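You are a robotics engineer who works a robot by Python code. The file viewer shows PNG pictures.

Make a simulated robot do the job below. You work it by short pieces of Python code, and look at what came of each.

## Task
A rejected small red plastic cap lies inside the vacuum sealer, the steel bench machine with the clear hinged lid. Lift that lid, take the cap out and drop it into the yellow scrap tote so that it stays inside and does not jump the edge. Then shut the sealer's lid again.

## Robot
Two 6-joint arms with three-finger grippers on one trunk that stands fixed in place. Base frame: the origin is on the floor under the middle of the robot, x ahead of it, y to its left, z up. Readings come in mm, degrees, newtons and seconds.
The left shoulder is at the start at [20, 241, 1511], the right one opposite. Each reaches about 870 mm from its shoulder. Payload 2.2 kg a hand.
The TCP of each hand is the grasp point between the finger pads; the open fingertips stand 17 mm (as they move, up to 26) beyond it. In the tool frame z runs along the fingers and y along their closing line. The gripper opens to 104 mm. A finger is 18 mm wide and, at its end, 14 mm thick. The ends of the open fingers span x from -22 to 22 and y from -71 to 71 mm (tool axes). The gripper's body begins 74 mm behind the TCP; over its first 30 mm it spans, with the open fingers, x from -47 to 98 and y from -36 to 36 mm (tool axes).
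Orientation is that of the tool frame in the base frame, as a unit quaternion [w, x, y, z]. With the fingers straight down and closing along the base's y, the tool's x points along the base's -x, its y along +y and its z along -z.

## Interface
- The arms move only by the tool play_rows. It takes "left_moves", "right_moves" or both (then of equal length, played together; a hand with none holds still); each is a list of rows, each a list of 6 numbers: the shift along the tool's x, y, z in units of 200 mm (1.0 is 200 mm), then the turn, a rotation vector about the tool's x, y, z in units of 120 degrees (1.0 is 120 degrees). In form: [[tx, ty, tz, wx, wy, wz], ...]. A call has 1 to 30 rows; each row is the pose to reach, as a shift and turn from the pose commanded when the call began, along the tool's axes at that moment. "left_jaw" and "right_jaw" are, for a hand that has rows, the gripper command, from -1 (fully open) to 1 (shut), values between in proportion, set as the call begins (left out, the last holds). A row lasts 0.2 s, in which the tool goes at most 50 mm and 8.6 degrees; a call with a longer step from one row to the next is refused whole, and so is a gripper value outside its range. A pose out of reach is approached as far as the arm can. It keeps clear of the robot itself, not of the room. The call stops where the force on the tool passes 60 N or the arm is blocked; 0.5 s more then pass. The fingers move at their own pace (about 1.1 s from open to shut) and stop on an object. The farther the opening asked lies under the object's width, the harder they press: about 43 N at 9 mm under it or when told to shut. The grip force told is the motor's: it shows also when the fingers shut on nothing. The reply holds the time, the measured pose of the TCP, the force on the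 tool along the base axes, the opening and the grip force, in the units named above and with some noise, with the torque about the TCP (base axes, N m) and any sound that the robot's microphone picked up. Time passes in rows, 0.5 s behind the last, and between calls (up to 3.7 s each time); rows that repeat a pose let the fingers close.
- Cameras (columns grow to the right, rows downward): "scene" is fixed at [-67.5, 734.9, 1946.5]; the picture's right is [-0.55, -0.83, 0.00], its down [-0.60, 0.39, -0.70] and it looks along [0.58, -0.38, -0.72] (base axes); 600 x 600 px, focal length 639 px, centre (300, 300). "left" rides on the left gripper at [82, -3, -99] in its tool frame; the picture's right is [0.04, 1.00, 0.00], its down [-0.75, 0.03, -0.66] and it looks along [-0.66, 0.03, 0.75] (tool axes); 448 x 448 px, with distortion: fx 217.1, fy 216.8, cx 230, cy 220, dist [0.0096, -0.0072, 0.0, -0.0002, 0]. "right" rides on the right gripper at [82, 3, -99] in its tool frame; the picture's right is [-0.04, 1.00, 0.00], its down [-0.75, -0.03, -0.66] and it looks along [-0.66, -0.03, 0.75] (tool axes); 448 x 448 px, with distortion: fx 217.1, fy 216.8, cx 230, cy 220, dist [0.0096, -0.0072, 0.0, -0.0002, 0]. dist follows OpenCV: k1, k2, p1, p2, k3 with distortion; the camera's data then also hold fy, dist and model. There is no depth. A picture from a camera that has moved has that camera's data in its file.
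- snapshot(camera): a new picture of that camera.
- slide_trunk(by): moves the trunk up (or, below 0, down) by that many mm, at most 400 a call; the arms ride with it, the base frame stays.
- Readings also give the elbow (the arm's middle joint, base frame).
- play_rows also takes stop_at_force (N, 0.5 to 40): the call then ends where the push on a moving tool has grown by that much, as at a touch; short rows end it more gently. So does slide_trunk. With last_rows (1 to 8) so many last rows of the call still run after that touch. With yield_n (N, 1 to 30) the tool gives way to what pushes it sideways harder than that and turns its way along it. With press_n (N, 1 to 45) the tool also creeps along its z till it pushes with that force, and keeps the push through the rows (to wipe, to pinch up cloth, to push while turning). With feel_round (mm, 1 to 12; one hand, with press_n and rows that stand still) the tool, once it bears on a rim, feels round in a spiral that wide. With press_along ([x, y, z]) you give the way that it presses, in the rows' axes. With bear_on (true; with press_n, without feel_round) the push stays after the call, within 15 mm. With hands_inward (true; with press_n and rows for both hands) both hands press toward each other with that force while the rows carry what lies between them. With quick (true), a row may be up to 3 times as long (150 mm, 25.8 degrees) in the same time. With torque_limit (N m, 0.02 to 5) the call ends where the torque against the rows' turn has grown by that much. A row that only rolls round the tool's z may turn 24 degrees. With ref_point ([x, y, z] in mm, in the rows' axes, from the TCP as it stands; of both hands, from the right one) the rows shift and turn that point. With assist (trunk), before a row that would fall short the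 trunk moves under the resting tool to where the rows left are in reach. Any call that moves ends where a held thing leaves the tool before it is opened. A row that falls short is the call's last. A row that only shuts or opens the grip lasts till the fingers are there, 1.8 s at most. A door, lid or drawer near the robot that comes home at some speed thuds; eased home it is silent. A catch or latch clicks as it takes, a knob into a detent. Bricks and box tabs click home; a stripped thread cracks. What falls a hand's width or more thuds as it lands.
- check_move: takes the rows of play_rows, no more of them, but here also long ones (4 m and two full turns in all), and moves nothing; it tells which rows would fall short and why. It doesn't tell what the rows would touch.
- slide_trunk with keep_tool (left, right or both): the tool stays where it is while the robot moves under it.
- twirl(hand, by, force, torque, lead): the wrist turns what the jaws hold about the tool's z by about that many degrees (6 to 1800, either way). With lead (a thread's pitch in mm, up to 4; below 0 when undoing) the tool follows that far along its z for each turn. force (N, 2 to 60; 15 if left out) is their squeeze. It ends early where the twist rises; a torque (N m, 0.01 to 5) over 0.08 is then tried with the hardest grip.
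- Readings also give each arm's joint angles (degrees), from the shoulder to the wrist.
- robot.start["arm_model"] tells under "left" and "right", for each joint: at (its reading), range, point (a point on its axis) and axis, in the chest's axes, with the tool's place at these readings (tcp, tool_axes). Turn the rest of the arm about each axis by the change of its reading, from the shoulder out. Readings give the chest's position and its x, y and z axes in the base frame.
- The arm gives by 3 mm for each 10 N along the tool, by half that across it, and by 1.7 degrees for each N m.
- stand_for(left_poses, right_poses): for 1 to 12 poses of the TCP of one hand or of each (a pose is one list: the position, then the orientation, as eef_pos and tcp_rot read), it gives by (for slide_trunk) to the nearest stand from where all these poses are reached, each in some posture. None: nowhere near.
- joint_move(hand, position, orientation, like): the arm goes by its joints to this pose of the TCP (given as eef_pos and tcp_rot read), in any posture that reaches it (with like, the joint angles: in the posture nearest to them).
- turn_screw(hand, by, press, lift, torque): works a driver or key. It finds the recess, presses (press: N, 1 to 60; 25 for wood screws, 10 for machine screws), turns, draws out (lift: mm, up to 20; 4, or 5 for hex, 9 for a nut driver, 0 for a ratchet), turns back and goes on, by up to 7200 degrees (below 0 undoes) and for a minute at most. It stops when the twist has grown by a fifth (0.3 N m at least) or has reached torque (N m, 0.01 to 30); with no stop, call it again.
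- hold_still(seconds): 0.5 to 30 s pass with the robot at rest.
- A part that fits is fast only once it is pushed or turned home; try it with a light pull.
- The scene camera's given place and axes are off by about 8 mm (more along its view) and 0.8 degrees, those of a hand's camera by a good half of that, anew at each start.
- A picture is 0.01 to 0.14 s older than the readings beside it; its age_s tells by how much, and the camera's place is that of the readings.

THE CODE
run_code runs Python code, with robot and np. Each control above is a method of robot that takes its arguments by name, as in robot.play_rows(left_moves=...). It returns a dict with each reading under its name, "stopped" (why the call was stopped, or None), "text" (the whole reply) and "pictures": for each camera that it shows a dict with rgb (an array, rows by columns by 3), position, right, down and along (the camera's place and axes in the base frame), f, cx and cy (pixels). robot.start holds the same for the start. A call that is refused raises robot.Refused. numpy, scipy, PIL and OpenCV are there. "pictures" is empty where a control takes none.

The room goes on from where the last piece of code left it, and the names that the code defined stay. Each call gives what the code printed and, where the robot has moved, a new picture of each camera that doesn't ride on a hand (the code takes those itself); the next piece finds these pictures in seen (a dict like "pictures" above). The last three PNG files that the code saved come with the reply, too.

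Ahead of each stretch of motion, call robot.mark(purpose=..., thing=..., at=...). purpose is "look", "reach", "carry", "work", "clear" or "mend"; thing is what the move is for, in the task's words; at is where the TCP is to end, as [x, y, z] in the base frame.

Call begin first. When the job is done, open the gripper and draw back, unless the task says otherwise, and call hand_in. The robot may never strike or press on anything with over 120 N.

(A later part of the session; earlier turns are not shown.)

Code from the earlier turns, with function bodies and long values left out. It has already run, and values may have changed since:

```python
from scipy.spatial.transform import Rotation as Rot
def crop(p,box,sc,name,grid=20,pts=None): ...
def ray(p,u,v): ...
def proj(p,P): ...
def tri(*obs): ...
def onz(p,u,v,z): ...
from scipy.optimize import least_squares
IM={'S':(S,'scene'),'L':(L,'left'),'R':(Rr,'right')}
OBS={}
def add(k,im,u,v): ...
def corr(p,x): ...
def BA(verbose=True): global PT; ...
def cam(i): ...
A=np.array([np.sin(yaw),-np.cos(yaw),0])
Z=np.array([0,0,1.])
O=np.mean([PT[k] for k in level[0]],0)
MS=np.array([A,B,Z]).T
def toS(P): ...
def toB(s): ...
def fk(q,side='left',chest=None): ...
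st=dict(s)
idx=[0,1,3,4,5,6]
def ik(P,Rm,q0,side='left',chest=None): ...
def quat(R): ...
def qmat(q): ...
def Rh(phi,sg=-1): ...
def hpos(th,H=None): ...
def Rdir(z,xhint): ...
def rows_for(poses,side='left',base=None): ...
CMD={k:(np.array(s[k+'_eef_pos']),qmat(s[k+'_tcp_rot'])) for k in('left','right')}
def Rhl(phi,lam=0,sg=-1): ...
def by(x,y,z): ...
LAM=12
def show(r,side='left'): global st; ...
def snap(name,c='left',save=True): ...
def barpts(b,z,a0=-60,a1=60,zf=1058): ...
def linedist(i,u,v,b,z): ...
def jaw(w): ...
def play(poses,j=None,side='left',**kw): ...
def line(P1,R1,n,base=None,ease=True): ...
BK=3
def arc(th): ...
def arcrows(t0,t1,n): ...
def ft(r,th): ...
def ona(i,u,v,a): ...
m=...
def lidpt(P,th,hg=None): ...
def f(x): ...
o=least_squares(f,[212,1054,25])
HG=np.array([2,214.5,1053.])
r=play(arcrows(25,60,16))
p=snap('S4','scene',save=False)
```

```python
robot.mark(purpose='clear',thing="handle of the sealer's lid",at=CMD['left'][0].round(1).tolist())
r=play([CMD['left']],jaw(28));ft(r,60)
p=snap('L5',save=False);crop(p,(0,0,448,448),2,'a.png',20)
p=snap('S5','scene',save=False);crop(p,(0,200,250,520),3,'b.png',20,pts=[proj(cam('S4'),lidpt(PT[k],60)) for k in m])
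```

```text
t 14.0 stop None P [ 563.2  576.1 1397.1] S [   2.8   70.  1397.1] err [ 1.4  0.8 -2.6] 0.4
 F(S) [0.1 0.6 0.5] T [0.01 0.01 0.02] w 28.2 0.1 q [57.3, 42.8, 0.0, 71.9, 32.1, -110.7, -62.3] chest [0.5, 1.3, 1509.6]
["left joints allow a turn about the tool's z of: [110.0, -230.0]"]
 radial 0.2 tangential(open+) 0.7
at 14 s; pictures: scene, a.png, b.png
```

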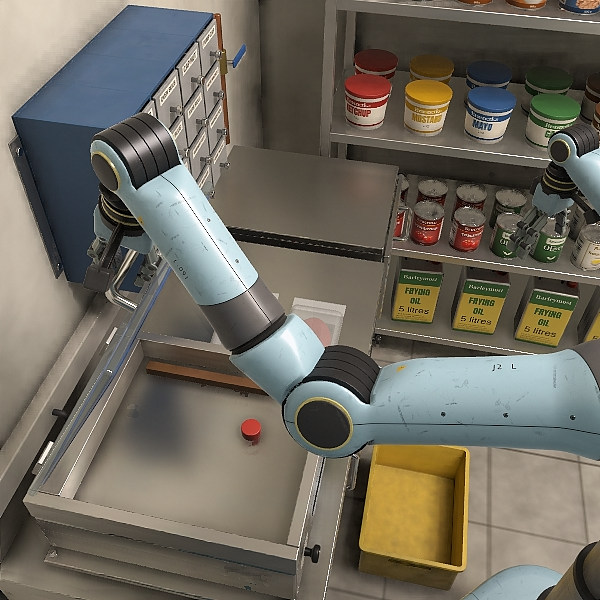

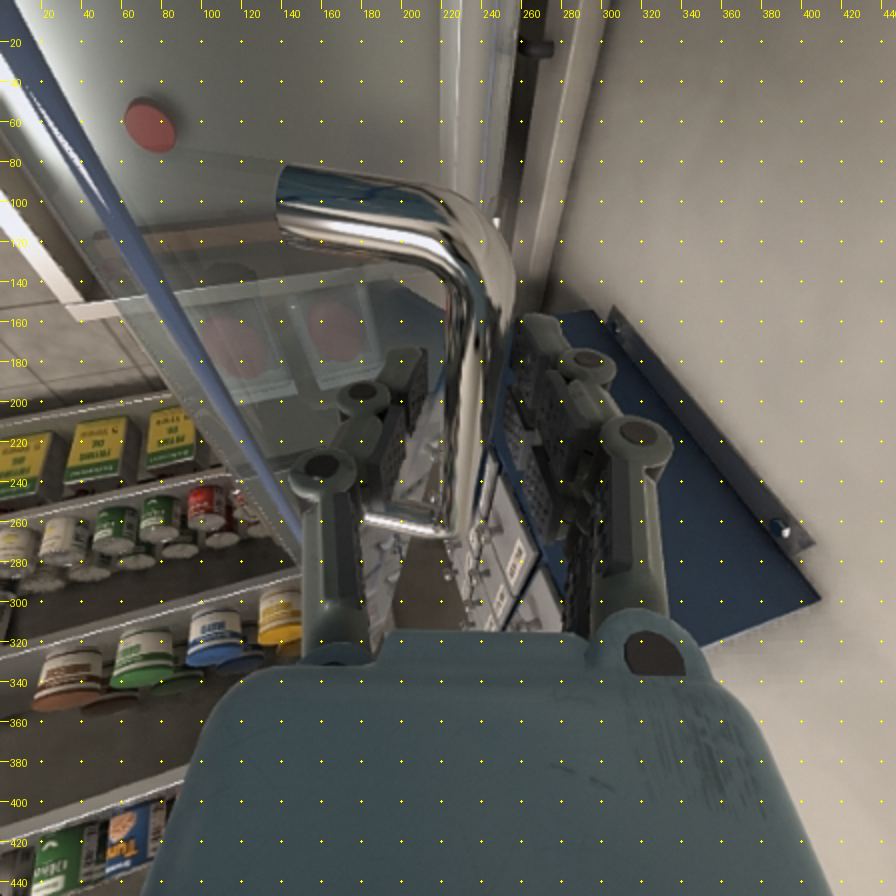

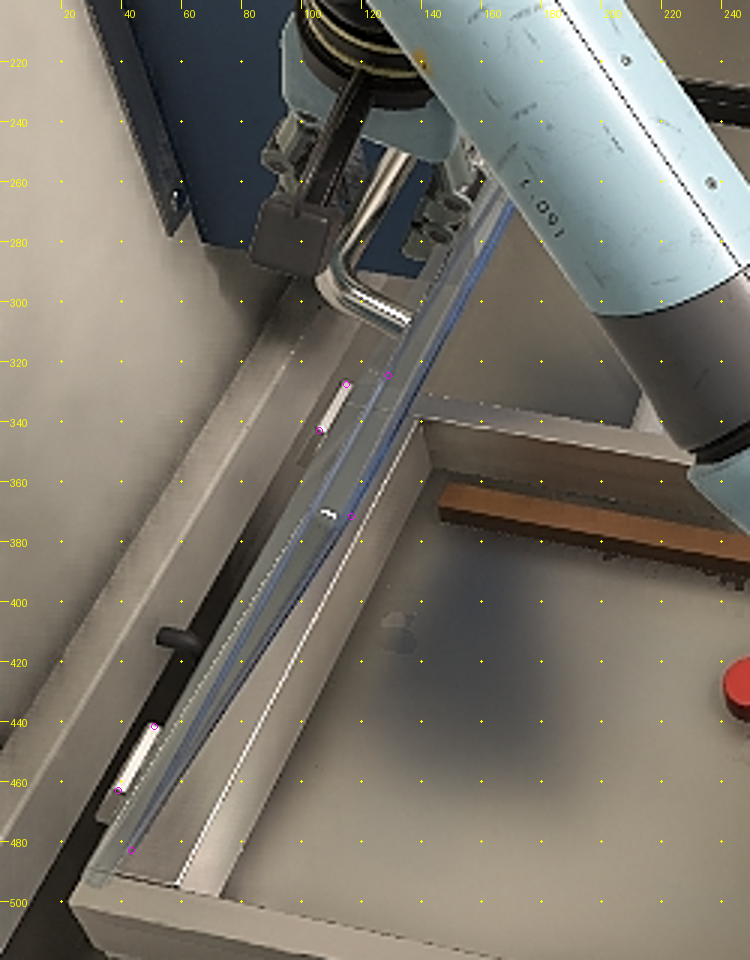

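```python
from scipy.interpolate import PchipInterpolator, CubicSpline
OPEN=(np.array(st['left_eef_pos']),qmat(st['left_tcp_rot']))
add('cap','L5',74.3,61.8);add('cap','L2',302,159.3)
for k,v in {'kn0':(374.5,338),'kn1':(419,390),'t3':(68,74.5),'t2':(108,159.3),'fF':(49,167.3)}.items(): pass
BA(False);print(toS(PT['cap']),{i:round(float(np.linalg.norm(proj(cam(i),PT['cap'])-uv)),1) for i,uv in OBS['cap'].items()})
Sc=cam('S5');c=toS(PT['cap'])
print('dia',np.linalg.norm(onz(Sc,240.6,426.5,c[2])-onz(Sc,260.3,426.5,c[2])))
ring=lambda z,rad=15:[proj(Sc,toB([c[0]+rad*np.cos(t),c[1]+rad*np.sin(t),z])) for t in np.linspace(0,6.28,13)]
crop(IM['S5'][0],(225,405,280,460),16,'a.png',10,pts=ring(c[2])+ring(c[2]-16))
print('rim BR',toS(onz(Sc,139,338,1045)),[ (z,toS(onz(Sc,143.5,356,z)).round(0)) for z in(990,995,1000,1005)])
def spl(W,n,ease=True):
    W=np.array(W,float);d=np.r_[0,np.cumsum(np.maximum(np.linalg.norm(np.diff(W[:,:3],axis=0),axis=1),1)**.8)];d/=d[-1]
    f=PchipInterpolator(d,W);t=np.arange(1,n+1)/n
    if ease:t=.5*t+.5*t*t*(3-2*t)
    return f(t)
def sim(poses,q=None,chest=None,every=1):
    q=np.array(st['left_joint angles']) if q is None else q
    for i,(P,R) in enumerate(poses):
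        q,e=ik(P,R,q,chest=chest);pts=fk(q,chest=chest)[2]
        if i%every==0 or i==len(poses)-1: print(i,toS(P).round(0),'tip',toS(P+26*R[:,2]).round(0),'q',q[idx].round(0),round(e,1),'el',toS(pts[3]).round(0),'wr',toS(pts[5]).round(0))
    return q
W=[[*toS(CMD['left'][0]),18.67,12],[-8,54,1443,20,12],[-5,18,1465,28,12],[10,-50,1448,37,11],[30,-105,1350,33,9],[40,-100,1220,16,7],[c[0],c[1],1095,0,0]]
path=[(toB(w[:3]),Rhl(w[3],w[4])) for w in spl(W,20)]
sim(path);print(robot.check_move(left_moves=rows_for(path))['text'])
```

```text
scene [ 3.7  -0.95 13.73  0.63  0.21 -0.63]
left [-0.92  1.95 -0.36 -0.49  0.18 -0.23]
right [ 0.24  0.92  0.42 -0.28  0.04  0.28]
rms 0.5750426754660162
[  43.20151166  -64.04355024 1011.97590907] {'S': 0.5, 'L': 1.0, 'L1': 0.7, 'L5': 0.5, 'L2': 0.7}
dia 33.59315406448164
rim BR [ 165.27852006  179.99447073 1045.        ] [(990, array([168., 182., 990.])), (995, array([164., 179., 995.])), (1000, array([ 160.,  177., 1000.])), (1005, array([ 156.,  174., 1005.]))]
0 [  -3.   67. 1414.] tip [   3.   75. 1390.] q [  59.   43.   73.   32. -113.  -62.] 0.0 el [-149. -221. 1406.] wr [ -47.    0. 1611.]
1 [  -7.   62. 1430.] tip [-1.000e+00  7.000e+01  1.406e+03] q [  60.   44.   74.   32. -115.  -62.] 0.0 el [-151. -220. 1411.] wr [ -51.   -7. 1626.]
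2 [  -8.   53. 1444.] tip [  -3.   62. 1420.] q [  59.   45.   78.   34. -115.  -60.] 5.0 el [-159. -220. 1411.] wr [ -56.  -20. 1636.]
3 [  -7.   37. 1459.] tip [-1.000e+00  4.700e+01  1.435e+03] q [  56.   47.   86.   37. -115.  -56.] 6.8 el [-175. -223. 1404.] wr [ -57.  -49. 1643.]
4 [  -5.   14. 1465.] tip [1.000e+00 2.600e+01 1.443e+03] q [  52.   49.   95.   39. -115.  -52.] 4.3 el [-192. -228. 1395.] wr [ -53.  -87. 1644.]
5 [ 1.000e+00 -1.400e+01  1.461e+03] tip [   6.    0. 1439.] q [  47.   51.  105.   40. -115.  -46.] 1.1 el [-207. -235. 1383.] wr [ -43. -128. 1634.]
6 [   8.  -42. 1452.] tip [  13.  -27. 1431.] q [  42.   52.  113.   39. -115.  -41.] 0.7 el [-220. -243. 1371.] wr [ -34. -167. 1618.]
7 [  14.  -64. 1437.] tip [  19.  -49. 1416.] q [  38.   52.  119.   40. -115.  -37.] 3.0 el [-229. -250. 1362.] wr [ -29. -189. 1602.]
8 [  21.  -86. 1408.] tip [  25.  -71. 1388.] q [  33.   51.  123.   39. -115.  -33.] 3.6 el [-234. -260. 1345.] wr [ -21. -208. 1576.]
9 [  27. -101. 1373.] tip [  31.  -87. 1352.] q [  28.   48.  125.   36. -115.  -31.] 2.6 el [-232. -274. 1322.] wr [ -11. -219. 1545.]
10 [  31. -105. 1339.] tip [  35.  -91. 1318.] q [  25.   45.  124.   32. -115.  -33.] 0.0 el [-224. -287. 1301.] wr [-1.000e+00 -2.170e+02  1.517e+03]
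11 [  35. -104. 1305.] tip [  38.  -92. 1282.] q [  22.   43.  121.   32. -113.  -33.] 0.0 el [-223. -298. 1288.] wr [   4. -204. 1490.]
12 [  37. -103. 1270.] tip [  41.  -93. 1246.] q [  20.   41.  117.   33. -111.  -34.] 0.0 el [-220. -307. 1277.] wr [   8. -186. 1463.]
13 [  39. -101. 1237.] tip [  43.  -93. 1212.] q [  20.   39.  112.   34. -110.  -36.] 0.0 el [-215. -314. 1268.] wr [  12. -167. 1436.]
14 [  41.  -99. 1206.] tip [  44.  -92. 1181.] q [  19.   37.  107.   33. -109.  -38.] 0.0 el [-207. -320. 1260.] wr [  16. -150. 1410.]
15 [  42.  -93. 1178.] tip [  44.  -88. 1152.] q [  20.   35.  101.   32. -108.  -40.] 0.0 el [-196. -324. 1254.] wr [  22. -132. 1385.]
16 [  42.  -86. 1152.] tip [  44.  -83. 1126.] q [  21.   32.   94.   31. -107.  -44.] 0.0 el [-181. -325. 1251.] wr [  28. -113. 1362.]
17 [  43.  -78. 1130.] tip [  44.  -76. 1104.] q [  23.   30.   88.   29. -106.  -47.] 0.0 el [-167. -324. 1250.] wr [  34.  -94. 1341.]
18 [  43.  -70. 1110.] tip [  44.  -70. 1084.] q [  25.   29.   81.   27. -105.  -49.] 0.0 el [-153. -322. 1252.] wr [  39.  -78. 1322.]
19 [  43.  -64. 1095.] tip [  43.  -64. 1069.] q [  28.   28.   75.   25. -105.  -52.] 0.0 el [-140. -319. 1254.] wr [  43.  -64. 1307.]
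left hand would fall short: row 3, 4, 5 (row 3: joint 5 at its end (1 is at the shoulder); short by 7.0 mm and 0.0 degrees; another posture of the arm reaches the last pose; with assist the robot looks for a place from which the rows are in reach)
at 14 s; pictures: scene, a.png
```

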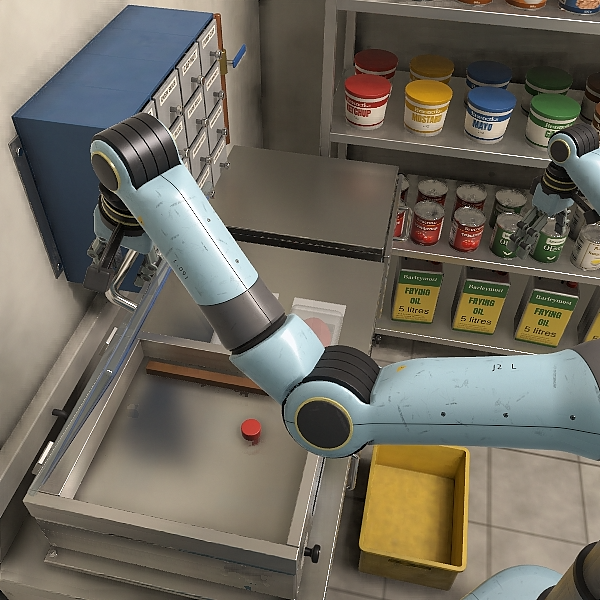

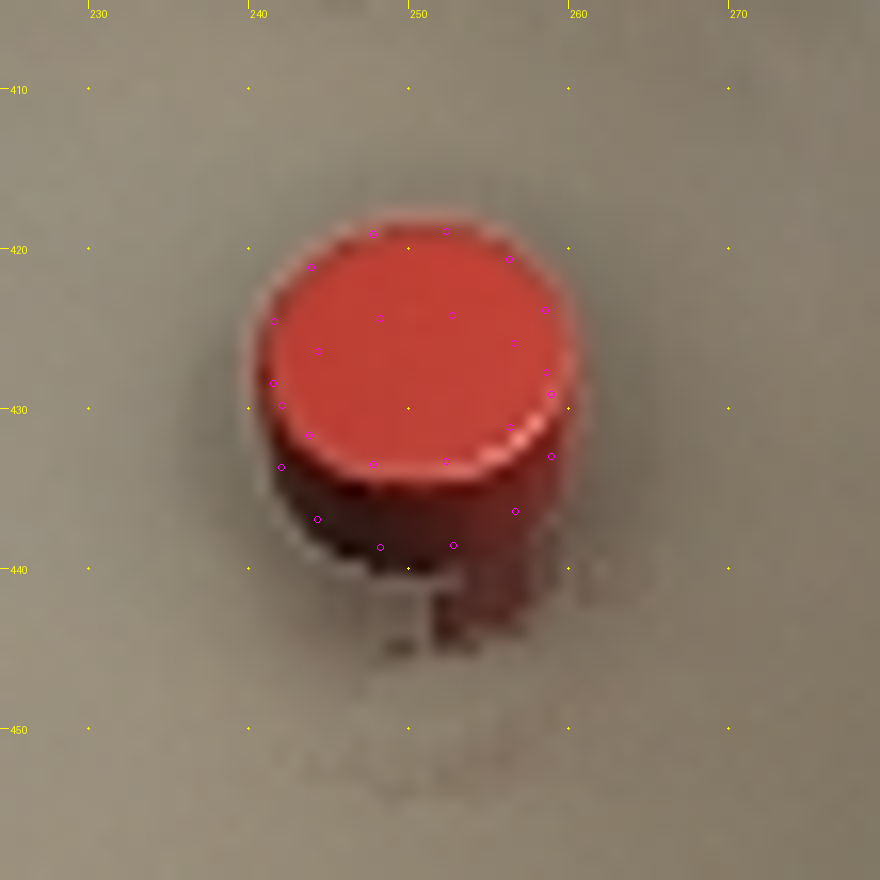

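```python
W=[[*toS(CMD['left'][0]),18.67,12],[-8,55,1446,20,17.5],[-5,18,1469,28,18],[10,-50,1450,37,15],[30,-105,1350,33,13],[40,-100,1220,16,7],[c[0],c[1],1085,0,0]]
path=[(toB(w[:3]),Rhl(w[3],w[4])) for w in spl(W,20)]
sim(path,every=2);t=robot.check_move(left_moves=rows_for(path))['text'];print(t)
if t.startswith('every'):
    robot.mark(purpose='reach',thing='red plastic cap',at=toB([c[0],c[1],1024]).round(1).tolist())
    r=play(path)
    p=snap('L6',save=False);crop(p,(0,0,448,448),2,'a.png',20)
    C6=cam('L6');crop(p,(195,85,275,165),12,'b.png',10,pts=[proj(C6,toB([c[0]+16.5*np.cos(t),c[1]+16.5*np.sin(t),z])) for t in np.linspace(0,6.28,13) for z in(c[2],c[2]-18)])
```

```text
0 [  -3.   68. 1415.] tip [   4.   76. 1391.] q [  58.   44.   73.   35. -111.  -62.] 0.0 el [-156. -221. 1406.] wr [-5.50e+01  1.00e+00  1.61e+03]
2 [  -8.   54. 1447.] tip [  -0.   63. 1424.] q [  59.   47.   77.   41. -113.  -59.] 0.0 el [-172. -220. 1415.] wr [ -72.  -15. 1637.]
4 [  -5.   15. 1469.] tip [   3.   27. 1447.] q [  51.   53.   94.   48. -111.  -50.] 0.0 el [-211. -229. 1402.] wr [ -70.  -81. 1646.]
6 [   8.  -42. 1454.] tip [  15.  -27. 1434.] q [  39.   57.  114.   47. -109.  -38.] 0.0 el [-248. -246. 1384.] wr [ -48. -164. 1618.]
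8 [  21.  -87. 1408.] tip [  27.  -72. 1388.] q [  31.   56.  123.   45. -109.  -30.] 0.0 el [-258. -261. 1359.] wr [ -30. -207. 1575.]
10 [  31. -105. 1338.] tip [  37.  -91. 1316.] q [  22.   51.  125.   40. -107.  -28.] 0.0 el [-257. -285. 1319.] wr [ -15. -215. 1513.]
12 [  38. -103. 1267.] tip [  42.  -93. 1243.] q [  19.   43.  117.   36. -109.  -33.] 0.0 el [-230. -306. 1281.] wr [   3. -183. 1460.]
14 [  41.  -98. 1201.] tip [  43.  -92. 1176.] q [  19.   36.  106.   33. -109.  -38.] 0.0 el [-204. -321. 1258.] wr [  18. -148. 1406.]
16 [  42.  -85. 1145.] tip [  44.  -82. 1119.] q [  22.   32.   93.   29. -107.  -44.] 0.0 el [-177. -327. 1249.] wr [  31. -111. 1355.]
18 [  43.  -70. 1101.] tip [  44.  -69. 1075.] q [  25.   28.   80.   26. -104.  -50.] 0.0 el [-151. -324. 1250.] wr [  40.  -77. 1313.]
19 [  43.  -64. 1085.] tip [  43.  -64. 1059.] q [  27.   27.   74.   25. -103.  -52.] 0.0 el [-139. -321. 1253.] wr [  43.  -64. 1297.]
every row is in reach
t 18.5 stop None P [ 497.9  453.4 1084.2] S [  43.2  -63.  1084.2] err [-0.   1.1 -0.8] 0.4
 F(S) [-0.4  0.  -1.2] T [-0.03 -0.01 -0.02] w 28.2 0.0 q [27.4, 27.4, 0.0, 73.6, 24.9, -103.0, -52.4] chest [0.6, 1.2, 1509.6]
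["left joints allow a turn about the tool's z of: [120.0, -220.0]"]
at 18 s; pictures: scene, a.png, b.png
```

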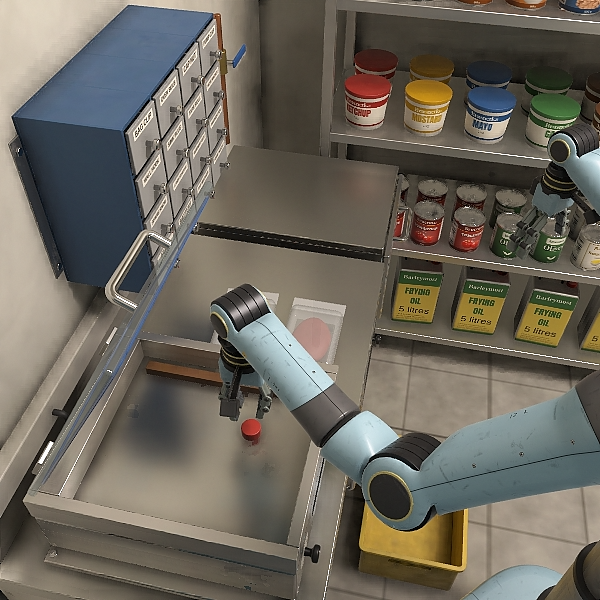

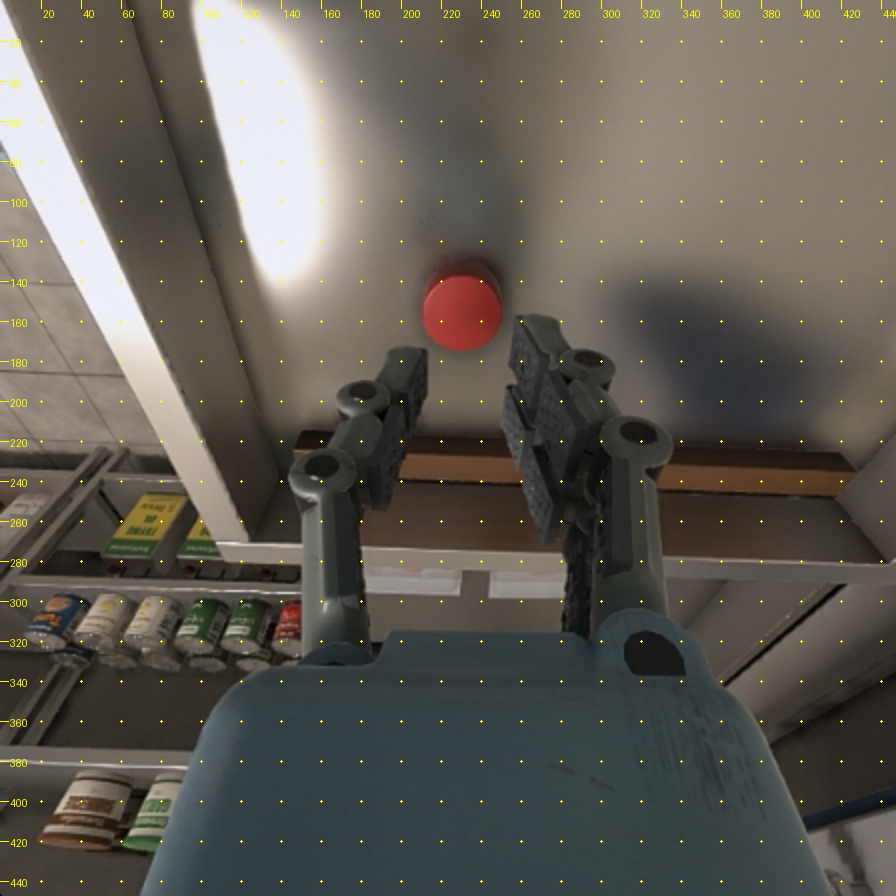

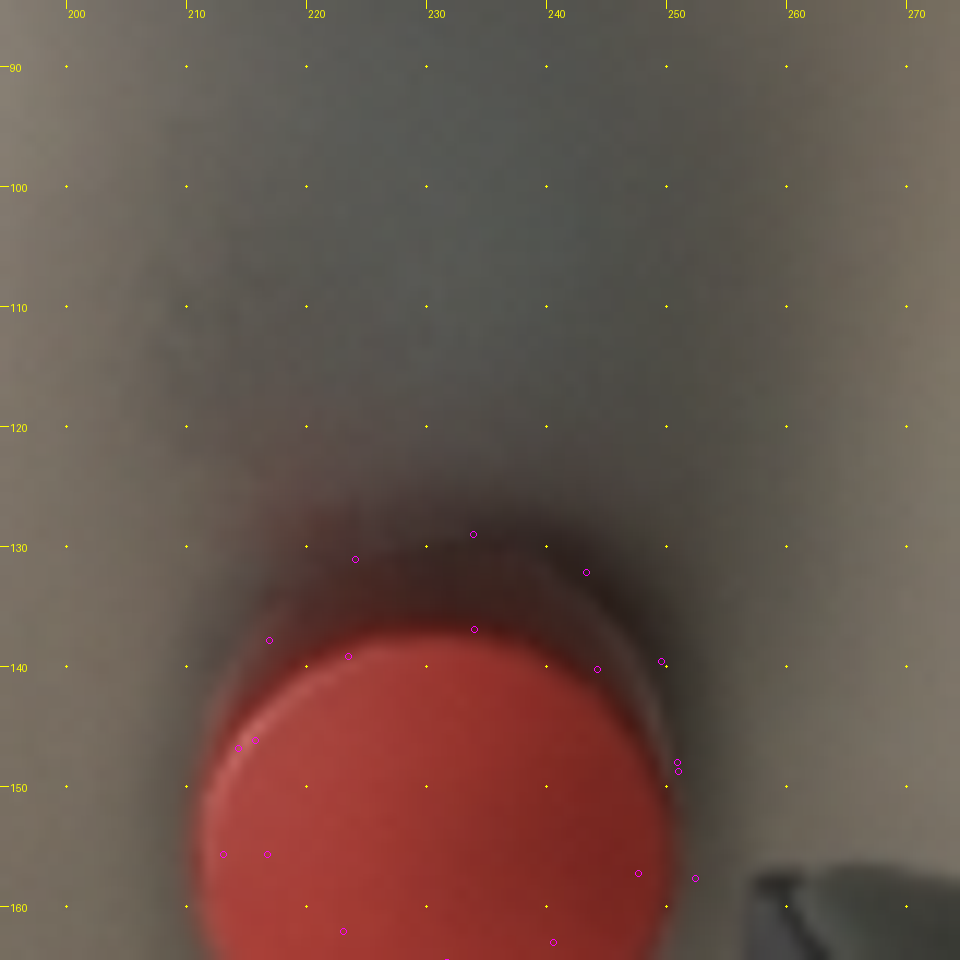

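```python
add('cap','L6',230.6,155.6)
print(toS(tri(*[(cam(i),*uv) for i,uv in OBS['cap'].items() if i in('L1','L2','L5','L6')])[0]))
cc=toS(onz(cam('L6'),230.6,155.6,1012.5));print(cc)
Pc=toB([cc[0],cc[1]-.5,1024.5])
robot.mark(purpose='reach',thing='red plastic cap',at=Pc.round(1).tolist())
r=play(line(Pc,Rh(0),6),jaw(56))
p=snap('L7',save=False);crop(p,(112,90,352,330),4,'a.png',20,pts=[proj(cam('L7'),np.array(st['left_eef_pos'])-[0,0,dz]) for dz in(11,26)])
```

```text
[  42.73423133  -64.52167863 1012.6       ]
[  42.02465736  -65.93465591 1012.5       ]
t 20.0 stop None P [ 495.8  451.1 1025.3] S [  43.3  -66.1 1025.3] err [1.3 0.4 0.8] 0.3
 F(S) [ 0.1 -0.1  1.2] T [-0.01 -0.02  0.04] w 55.9 0.1 q [25.9, 24.8, 0.0, 66.2, 22.1, -94.1, -54.8] chest [0.2, 1.1, 1509.6]
["left joints allow a turn about the tool's z of: [110.0, -220.0]"]
at 20 s; pictures: scene, a.png
```

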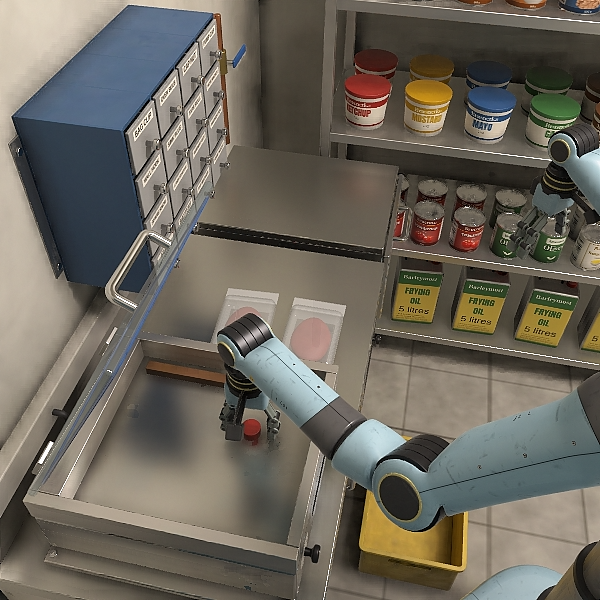

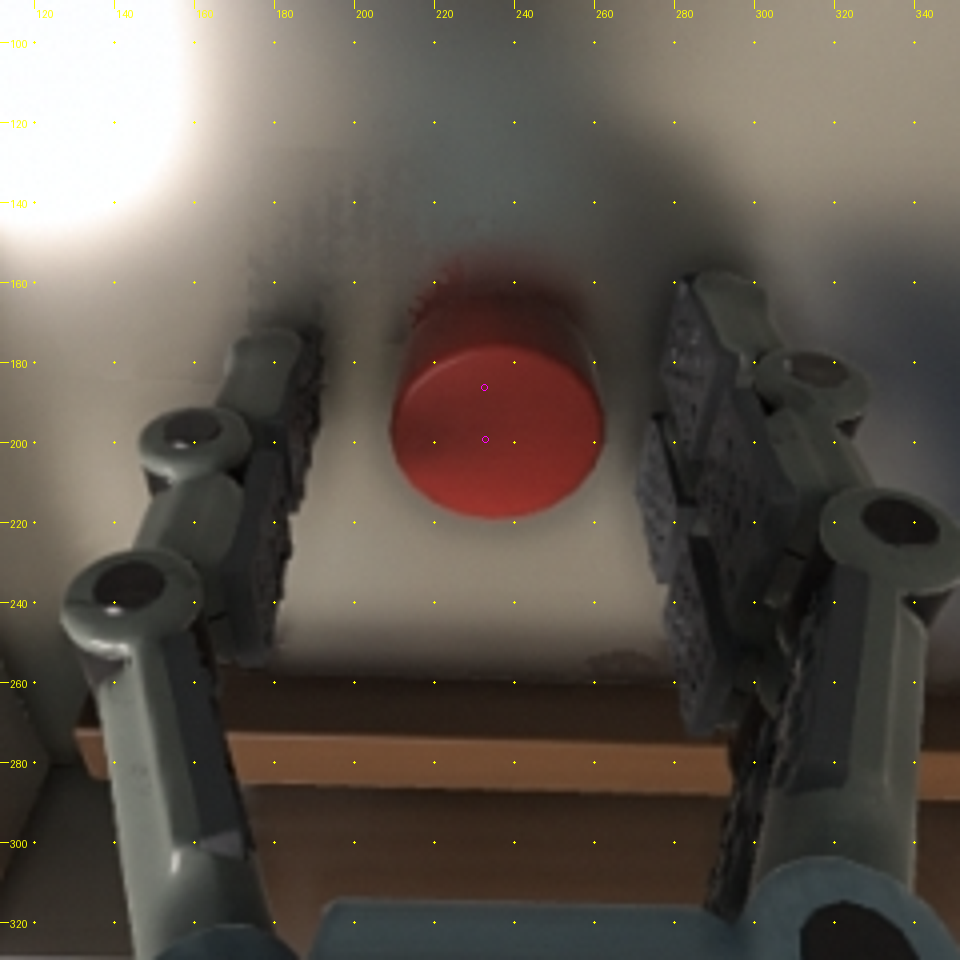

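```python
def Rt(tilt,az):
    t,a=np.radians([tilt,az]);h=np.array([np.cos(a),np.sin(a),0]);return Rdir(h*np.sin(t)-Z*np.cos(t),-h)
chl=(np.array([120,0,818.]),Rot.from_euler('y',20,degrees=True).as_matrix())
qq=np.array([10,-5,0,70,-60,-60,0.])
for xy,tilt,az in[((455,0),50,-70),((455,0),40,-70),((455,0),30,-70),((470,0),50,-75),((470,10),50,-80),((470,-20),45,-70),((480,-40),40,-70),((480,-40),25,-70),((470,15),55,-75)]:
    R=Rt(tilt,az);P=np.array([*xy,950.]);q,e=ik(P,R,qq);q2,e2=ik(P-[0,0,700],R,q,chest=chl)
    print(xy,tilt,az,'S',toS(P).round(0),'wr',toS(P-212*R[:,2]).round(0),q[idx].round(0),round(e),q2[idx].round(0),round(e2))
    pth=[(toB([43,-90,1130]),Rh(0)),(toB([200,-300,1120]),Rt(30,-55)),(P,R)]
    print('   ',robot.check_move(left_moves=rows_for(pth))['text'][:200],robot.stand_for(left_poses=[[*xy,250]+quat(R)])['by'])
```

```text
(455, 0) 50 -70 S [ 333. -414.  950.] wr [ 186. -346. 1086.] [  8. -11.  70.  40. -64. -84.] 0 [  7. -14.  91.  38. -67. -86.] 0
    left hand would fall short: row 3 (row 3: the arm would meet the robot's body; short by 56.0 mm and 6.0 degrees; no clear posture reaches the last pose from here; it does with the tool turned by [-3.0 None
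(455, 0) 40 -70 S [ 333. -414.  950.] wr [ 209. -357. 1112.] [  9. -14.  73.  25. -68. -76.] 0 [  8. -19.  94.  21. -72. -81.] 0
    left hand would fall short: row 3 (row 3: the arm would meet the robot's body; short by 108.0 mm and 8.0 degrees; no clear posture reaches the last pose from here; it does with the tool turned by [-13 None
(455, 0) 30 -70 S [ 333. -414.  950.] wr [ 237. -369. 1134.] [ 10. -18.  73.  11. -73. -71.] 0 [  9. -23.  95.   8. -76. -78.] 4
    left hand would fall short: row 3 (row 3: the arm would meet the robot's body; short by 140.0 mm and 9.0 degrees; no clear posture reaches the last pose from here; it does with the tool turned by [-28 None
(470, 0) 50 -75 S [ 343. -404.  950.] wr [ 203. -322. 1086.] [ 13. -10.  63.  42. -67. -88.] 0 [ 12. -12.  87.  39. -71. -88.] 0
    left hand would fall short: row 3 (row 3: the arm would meet the robot's body; short by 29.0 mm and 3.0 degrees; no clear posture reaches the last pose from here; it does with the tool turned by [-8.0 -600.0
(470, 10) 50 -80 S [ 336. -397.  950.] wr [ 204. -303. 1086.] [ 16.  -8.  60.  44. -71. -92.] 0 [ 14. -10.  85.  41. -75. -91.] 0
    every row is in reach -600.0
(470, -20) 45 -70 S [ 358. -418.  950.] wr [ 222. -354. 1100.] [ 11. -14.  67.  31. -64. -79.] 0 [ 10. -19.  89.  27. -68. -83.] 0
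    left hand would fall short: row 3 (row 3: the arm would meet the robot's body; short by 120.0 mm and 10.0 degrees; no clear posture reaches the last pose from here; with assist the robot looks for a p None
(480, -40) 40 -70 S [ 379. -425.  950.] wr [ 255. -367. 1112.] [ 15. -17.  63.  22. -64. -75.] 0 [ 12. -23.  87.  17. -69. -80.] 1
    left hand would fall short: row 3 (row 3: the arm would meet the robot's body; short by 164.0 mm and 11.0 degrees; no clear posture reaches the last pose from here; with assist the robot looks for a p None
(480, -40) 25 -70 S [ 379. -425.  950.] wr [ 298. -387. 1142.] [ 18. -22.  61.   1. -70. -65.] 0 [ 18. -23.  84.   7. -76. -74.] 31
    left hand would fall short: row 3 (row 3: the arm would meet the robot's body; short by 192.0 mm and 11.0 degrees; no clear posture reaches the last pose from here; with assist the robot looks for a p None
(470, 15) 55 -75 S [ 333. -393.  950.] wr [ 183. -306. 1072.] [ 13.  -7.  61.  52. -66. -93.] 0 [ 12.  -8.  85.  49. -70. -92.] 0
    every row is in reach -700.0
at 20 s; pictures: scene
```

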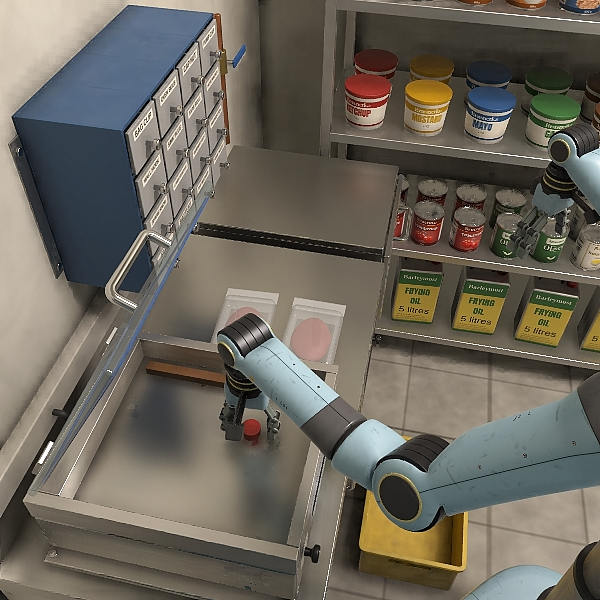

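```python
robot.mark(purpose='reach',thing='red plastic cap',at=Pc.round(1).tolist())
r=play([CMD['left']],jaw(25))
p=snap('L8',save=False);crop(p,(112,90,352,330),4,'a.png',20)
Rc=cam('R');print('cabinet foot',toS(onz(Rc,267,136,0)),toS(onz(Rc,347,56,0)))
Ptop=np.array([402,18,950.])
W=[[*toS(CMD['left'][0]),0,-44.9],[45,-72,1090,1,-45],[95,-175,1125,16,-53],[200,-335,1075,38,-68],[*toS(Ptop),52,-76]]
path=[(toB(w[:3]),Rt(w[3],w[4])) for w in spl(W,18)]
sim(path);print(robot.check_move(left_moves=rows_for(path))['text'])
print(np.linalg.norm(np.diff([p[0] for p in path],axis=0),axis=1).round(0))
```

```text
t 21.0 stop None P [ 494.8  451.3 1025.6] S [  42.4  -66.6 1025.6] err [ 0.4 -0.2  1.1] 0.0
 F(S) [-0.5 -0.5  4.1] T [ 0.01 -0.02 -0.01] w 34.1 37.1 q [25.8, 25.0, 0.0, 66.4, 22.4, -94.1, -54.7] chest [0.9, 0.4, 1510.5]
["left joints allow a turn about the tool's z of: [110.0, -220.0]"]
cabinet foot [ 673.3377521  -142.83846864    0.        ] [ 196.66705994 -148.15835885    0.        ]
0 [  42.  -67. 1044.] tip [  42.  -67. 1018.] q [ 26.  26.  69.  23. -97. -54.] 0.0 el [-136. -330. 1246.] wr [  42.  -67. 1256.]
1 [  43.  -68. 1065.] tip [  43.  -68. 1039.] q [  26.   27.   73.   25. -100.  -53.] 0.0 el [-140. -327. 1248.] wr [  42.  -68. 1278.]
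2 [  44.  -71. 1085.] tip [  45.  -71. 1059.] q [  26.   28.   76.   26. -103.  -51.] 0.0 el [-145. -325. 1250.] wr [  42.  -71. 1297.]
3 [  48.  -79. 1099.] tip [  49.  -79. 1073.] q [  25.   28.   80.   28. -105.  -50.] 0.0 el [-150. -326. 1249.] wr [  41.  -79. 1311.]
4 [  60. -104. 1112.] tip [  63. -104. 1086.] q [  22.   29.   88.   33. -106.  -47.] 0.0 el [-164. -335. 1242.] wr [  39. -103. 1323.]
5 [  77. -141. 1121.] tip [  82. -141. 1096.] q [  17.   29.   96.   38. -105.  -44.] 0.0 el [-179. -350. 1233.] wr [  37. -137. 1330.]
6 [  96. -177. 1125.] tip [ 103. -178. 1100.] q [  13.   28.  103.   42. -103.  -43.] 0.0 el [-188. -367. 1222.] wr [  37. -168. 1329.]
7 [ 116. -210. 1122.] tip [ 125. -212. 1097.] q [  10.   25.  107.   43. -100.  -44.] 0.0 el [-188. -387. 1210.] wr [  41. -196. 1320.]
8 [ 138. -246. 1113.] tip [ 149. -249. 1090.] q [  7.  21. 109.  43. -98. -46.] 0.0 el [-181. -414. 1196.] wr [  49. -222. 1304.]
9 [ 162. -281. 1101.] tip [ 174. -285. 1078.] q [  5.  15. 110.  42. -95. -51.] 0.0 el [-169. -445. 1183.] wr [  59. -247. 1283.]
10 [ 184. -313. 1087.] tip [ 198. -318. 1065.] q [  3.  10. 109.  41. -93. -56.] 0.0 el [-155. -476. 1174.] wr [  71. -269. 1260.]
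11 [ 204. -340. 1072.] tip [ 219. -347. 1051.] q [  1.   5. 107.  41. -90. -61.] 0.0 el [-142. -503. 1170.] wr [  82. -287. 1237.]
12 [ 222. -364. 1054.] tip [ 238. -372. 1034.] q [ -0.   1. 104.  40. -87. -66.] 0.0 el [-130. -525. 1168.] wr [  94. -303. 1211.]
13 [ 238. -386. 1032.] tip [ 254. -394. 1014.] q [ -1.  -2.  99.  40. -84. -72.] 0.0 el [-120. -542. 1167.] wr [ 105. -317. 1183.]
14 [ 252. -404. 1009.] tip [ 269. -413.  992.] q [ -1.  -5.  94.  41. -80. -77.] 0.0 el [-110. -553. 1168.] wr [ 116. -329. 1153.]
15 [ 265. -419.  987.] tip [ 282. -428.  970.] q [ -1.  -6.  88.  42. -77. -82.] 0.0 el [-101. -558. 1169.] wr [ 125. -339. 1125.]
16 [ 275. -430.  967.] tip [ 292. -441.  950.] q [  0.  -7.  83.  44. -73. -86.] 0.0 el [ -93. -560. 1170.] wr [ 133. -347. 1101.]
17 [ 283. -439.  950.] tip [ 300. -450.  934.] q [  1.  -8.  78.  45. -71. -89.] 0.0 el [ -86. -558. 1172.] wr [ 139. -353. 1081.]
every row is in reach
[22. 20. 16. 31. 42. 41. 39. 43. 44. 42. 37. 35. 34. 32. 30. 25. 20.]
at 21 s; pictures: scene, a.png
```

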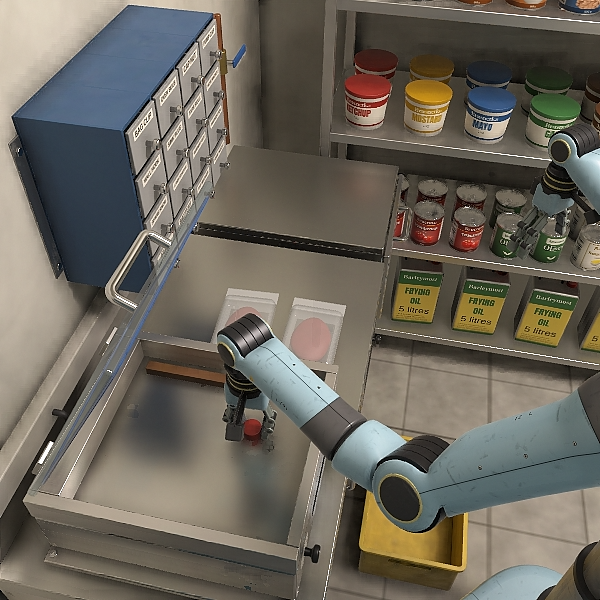

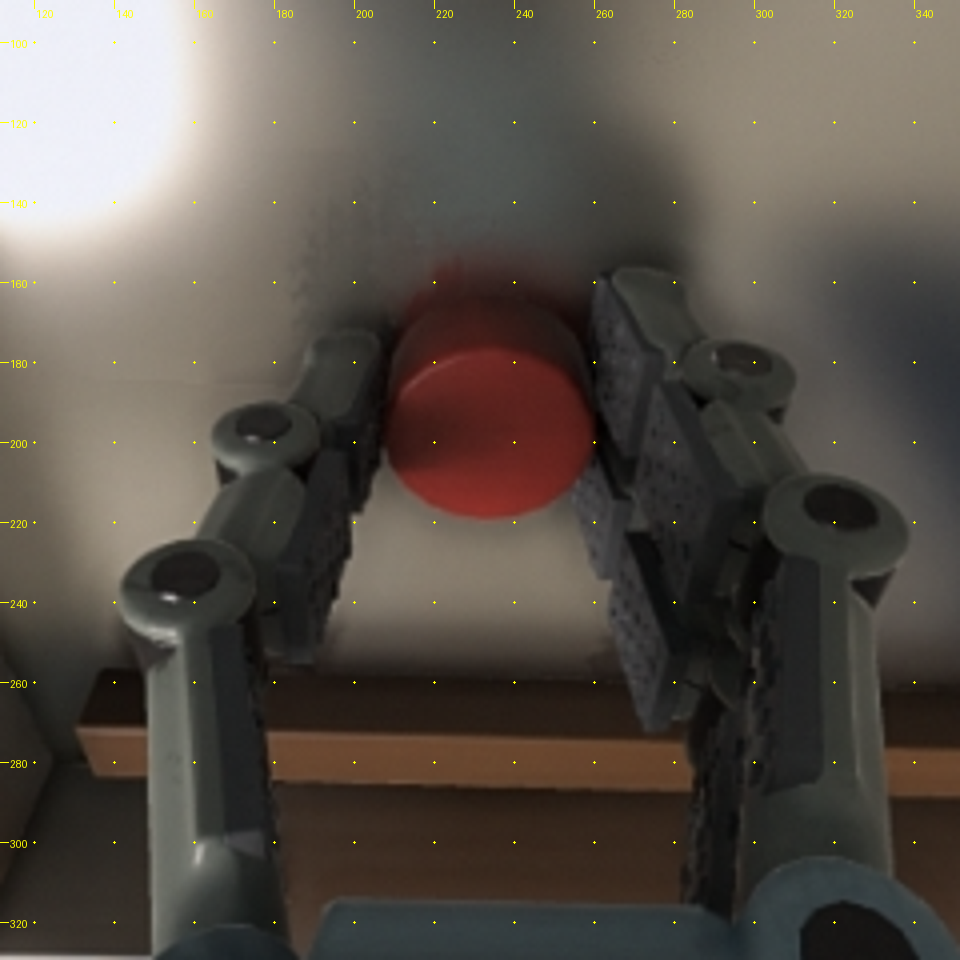

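```python
Ptop=np.array([395,32,960.])
W=[[*toS(CMD['left'][0]),0,-44.9],[45,-72,1090,1,-45],[95,-175,1125,16,-53],[195,-330,1078,38,-68],[*toS(Ptop),52,-76]]
path=[(toB(w[:3]),Rt(w[3],w[4])) for w in spl(W,18)]
robot.mark(purpose='carry',thing='red plastic cap to the yellow scrap tote',at=[455,8,245])
r=play(path)
p=snap('L9',save=False);crop(p,(0,0,448,448),2,'a.png',20)
p=snap('R9','right',save=False);crop(p,(0,0,448,448),2,'b.png',20)
```

```text
t 25.9 stop None P [395.4  33.  961.8] S [ 267.3 -433.1  961.8] err [-0.4  1.   1.8] 0.1
 F(S) [-0.1 -0.5 -0.4] T [0.01 0.01 0.01] w 34.1 37.5 q [-0.8, -6.3, 0.0, 82.1, 46.3, -72.9, -87.7] chest [1.2, 0.4, 1510.5]
["left joints allow a turn about the tool's z of: [80.0, -260.0]"]
at 26 s; pictures: scene, a.png, b.png
```

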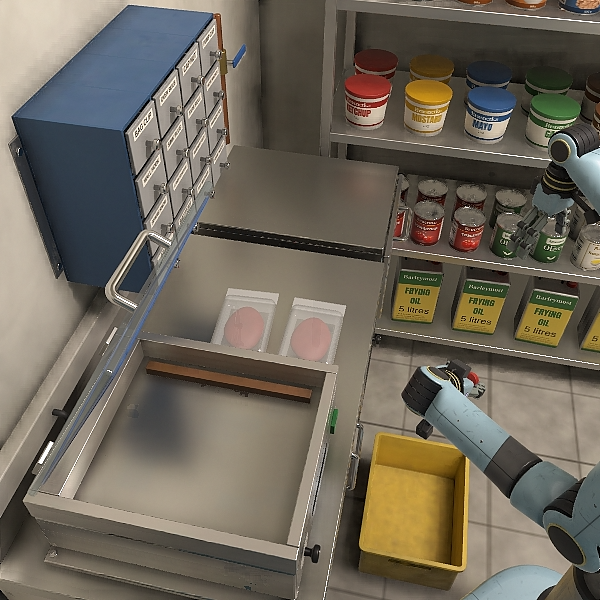

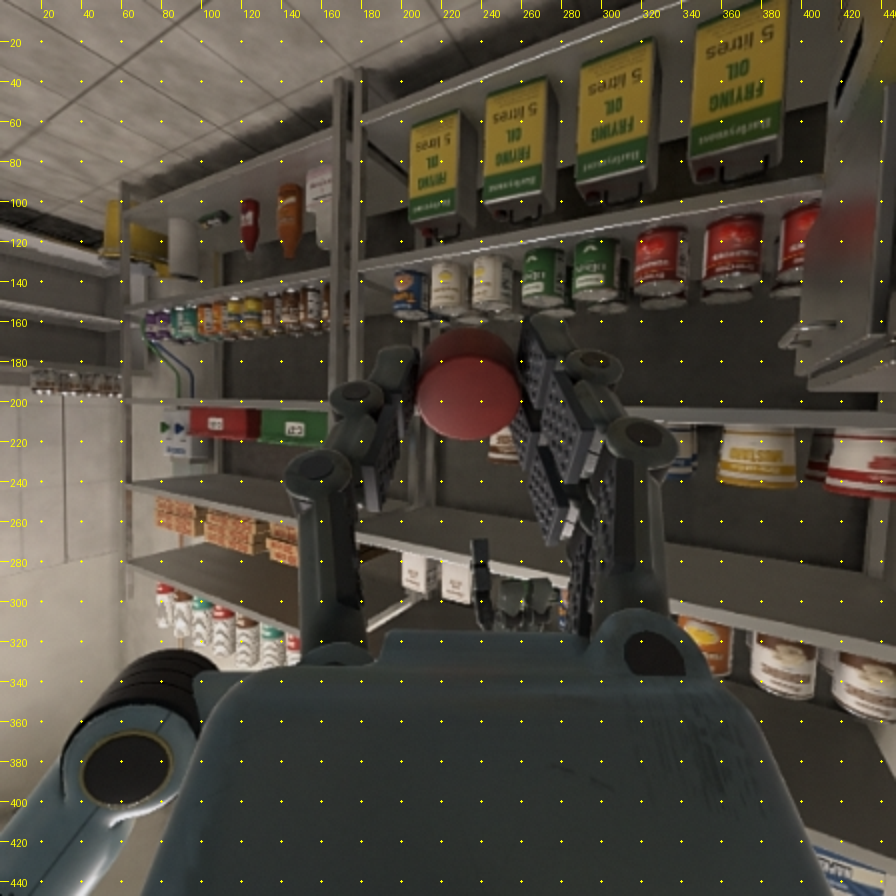

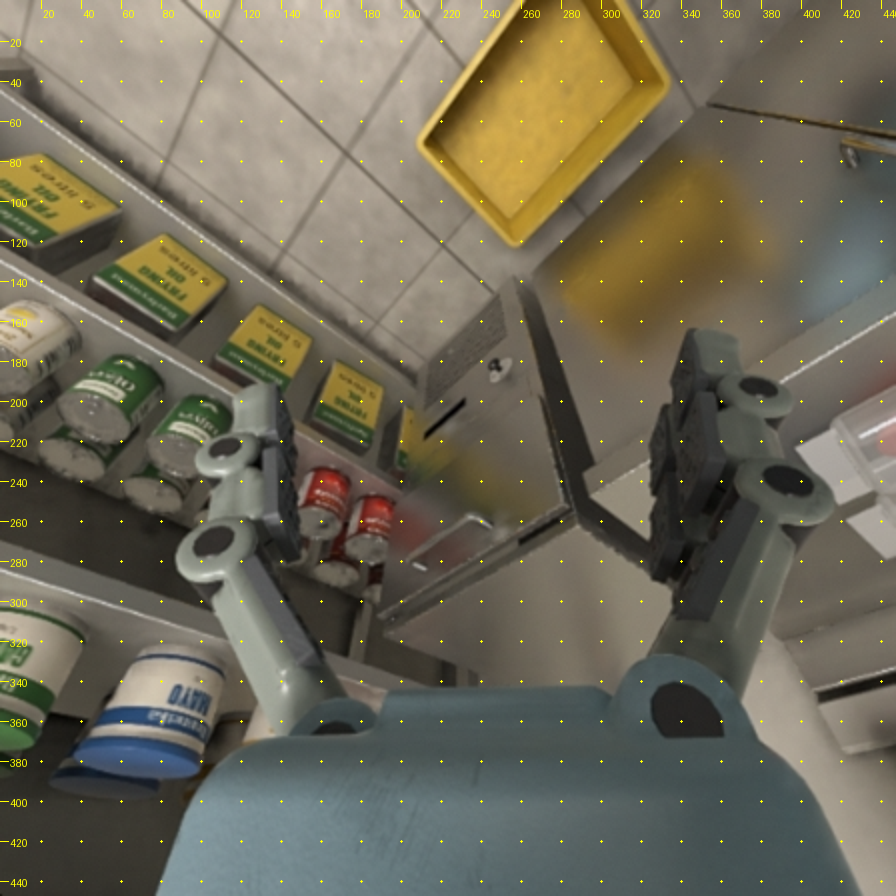

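```python
def slide(by,**kw):
    r=robot.slide_trunk(by=by,**kw)
    for k in CMD: CMD[k]=(np.array(r[k+'_eef_pos']),qmat(r[k+'_tcp_rot']))
    show(r);print(r['text']);return r
r=slide(-400)
```

```text
t 31.3 stop None P [395.3  31.9 560.6] S [ 268.  -434.   560.6] err [0. 0. 0.] 0.0
 F(S) [-0.1  0.7 -0.7] T [-0.01  0.01  0.  ] w 34.1 37.6 q [0.7, -7.0, 0.0, 87.7, 45.6, -73.6, -87.7] chest [31.9, 0.6, 1110.5]
time_s: 31.3
left_eef_pos: [395.3, 31.9, 560.6]
left_tcp_rot: [0.345, 0.553, 0.709, -0.269]
left_ft_force: [0.4, 0.6, -0.7]
left_wrist_torque: [0.0, 0.01, 0.0]
left_width: 34.1
left_finger_force: 37.6
left_joint angles: [0.7, -7.0, 0.0, 87.7, 45.6, -73.6, -87.7]
left_elbow: [46.5, 199.1, 766.0]
right_eef_pos: [504.7, -241.3, 678.3]
right_tcp_rot: [-0.035, 0.0, 0.999, 0.001]
right_ft_force: [0.0, -0.4, 0.1]
right_wrist_torque: [-0.02, 0.0, -0.01]
right_width: 104.0
right_finger_force: 0.1
right_joint angles: [29.7, 0.1, 0.0, 87.9, 0.2, -115.1, 0.1]
right_elbow: [210.6, -240.0, 804.9]
trunk travel left (down, up): [-303.0, 439.0]
chest position: [31.9, 0.6, 1110.5]
chest axes: [[0.9932, 0.0, -0.1161], [0.0, 1.0, 0.0], [0.1161, 0.0, 0.9932]]
the right hand was carried 11.0 mm aside
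at 31 s; pictures: scene
```

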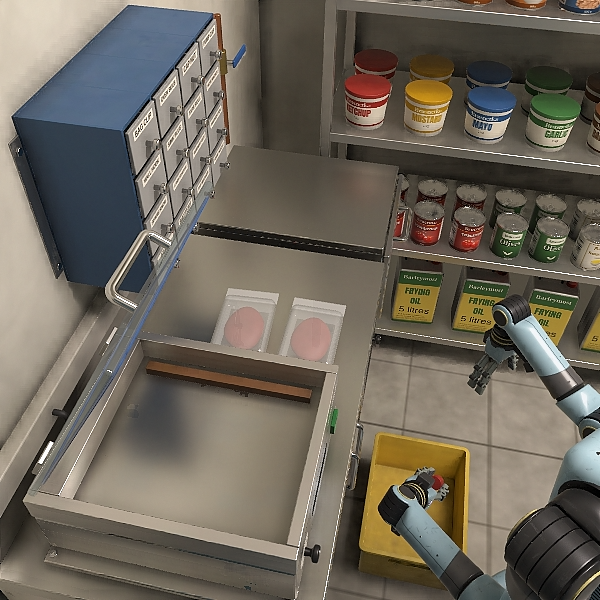

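```python
r=slide(-220)
Pd=np.array([462,2,245.]);path=line(Pd,Rt(50,-76),6)
sim(path);print(robot.check_move(left_moves=rows_for(path))['text'])
p=snap('R10','right',save=False);crop(p,(0,0,448,448),2,'b.png',20,pts=[proj(cam('R10'),PT[k]) for k in['t1','t2','t4']])
p=snap('L10',save=False);crop(p,(0,0,448,448),2,'a.png',20,pts=[proj(cam('L10'),PT[k]) for k in['t1','t2']])
print([toS(PT[k]).round(0) for k in['t1','t2','t3','t4']])
```

```text
t 34.5 stop None P [396.1  31.7 341.2] S [ 268.7 -433.5  341.2] err [0. 0. 0.] 0.0
 F(S) [-0.1  0.1  0.4] T [-0.02  0.01  0.03] w 34.1 37.0 q [4.7, -8.0, 0.0, 97.4, 45.4, -74.4, -89.0] chest [94.0, 0.2, 889.9]
time_s: 34.5
left_eef_pos: [396.1, 31.7, 341.2]
left_tcp_rot: [0.347, 0.553, 0.708, -0.271]
left_ft_force: [0.0, 0.1, 0.4]
left_wrist_torque: [-0.01, 0.02, 0.03]
left_width: 34.1
left_finger_force: 37.0
left_joint angles: [4.7, -8.0, 0.0, 97.4, 45.4, -74.4, -89.0]
left_elbow: [43.6, 191.9, 547.6]
right_eef_pos: [450.0, -241.9, 358.7]
right_tcp_rot: [-0.154, 0.002, 0.988, 0.001]
right_ft_force: [0.1, 0.4, -0.1]
right_wrist_torque: [-0.02, 0.01, 0.01]
right_width: 104.0
right_finger_force: 0.0
right_joint angles: [29.9, 0.0, 0.0, 88.4, 0.1, -115.2, 0.1]
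right_elbow: [193.5, -240.5, 548.0]
trunk travel left (down, up): [-83.0, 659.0]
chest position: [94.0, 0.2, 889.9]
chest axes: [[0.9349, 0.0, -0.355], [0.0, 1.0, 0.0001], [0.355, -0.0001, 0.9349]]
the right hand was carried 54.0 mm aside
0 [ 274. -432.  334.] tip [ 291. -442.  318.] q [  6.  -8.  96.  45. -74. -90.] 0.0 el [ -87. -562.  547.] wr [ 130. -345.  465.]
1 [ 286. -427.  316.] tip [ 304. -437.  300.] q [  8.  -9.  90.  45. -71. -91.] 0.0 el [ -74. -552.  545.] wr [ 144. -341.  448.]
2 [ 303. -421.  293.] tip [ 320. -431.  277.] q [ 12.  -9.  82.  45. -68. -94.] 0.0 el [ -56. -536.  543.] wr [ 161. -335.  426.]
3 [ 319. -415.  270.] tip [ 336. -425.  253.] q [ 17.  -9.  73.  45. -65. -96.] 0.0 el [ -37. -519.  543.] wr [ 178. -330.  405.]
4 [ 331. -410.  252.] tip [ 348. -420.  235.] q [ 21.  -9.  66.  46. -61. -99.] 0.0 el [ -21. -503.  544.] wr [ 192. -326.  388.]
5 [ 336. -408.  245.] tip [ 353. -418.  228.] q [  22.   -9.   63.   47.  -60. -100.] 0.0 el [ -14. -496.  545.] wr [ 197. -324.  381.]
left hand would fall short: row 4, 5, 6 (row 4: the arm would meet the robot's body; short by 27.0 mm and 0.0 degrees; another posture of the arm reaches the last pose; with assist the robot looks for a place from which the rows are in reach)
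[array([ 633., -292.,  178.]), array([ 632., -575.,  179.]), array([ 252., -574.,  178.]), array([ 252., -293.,  179.])]
at 35 s; pictures: scene, b.png, a.png
```

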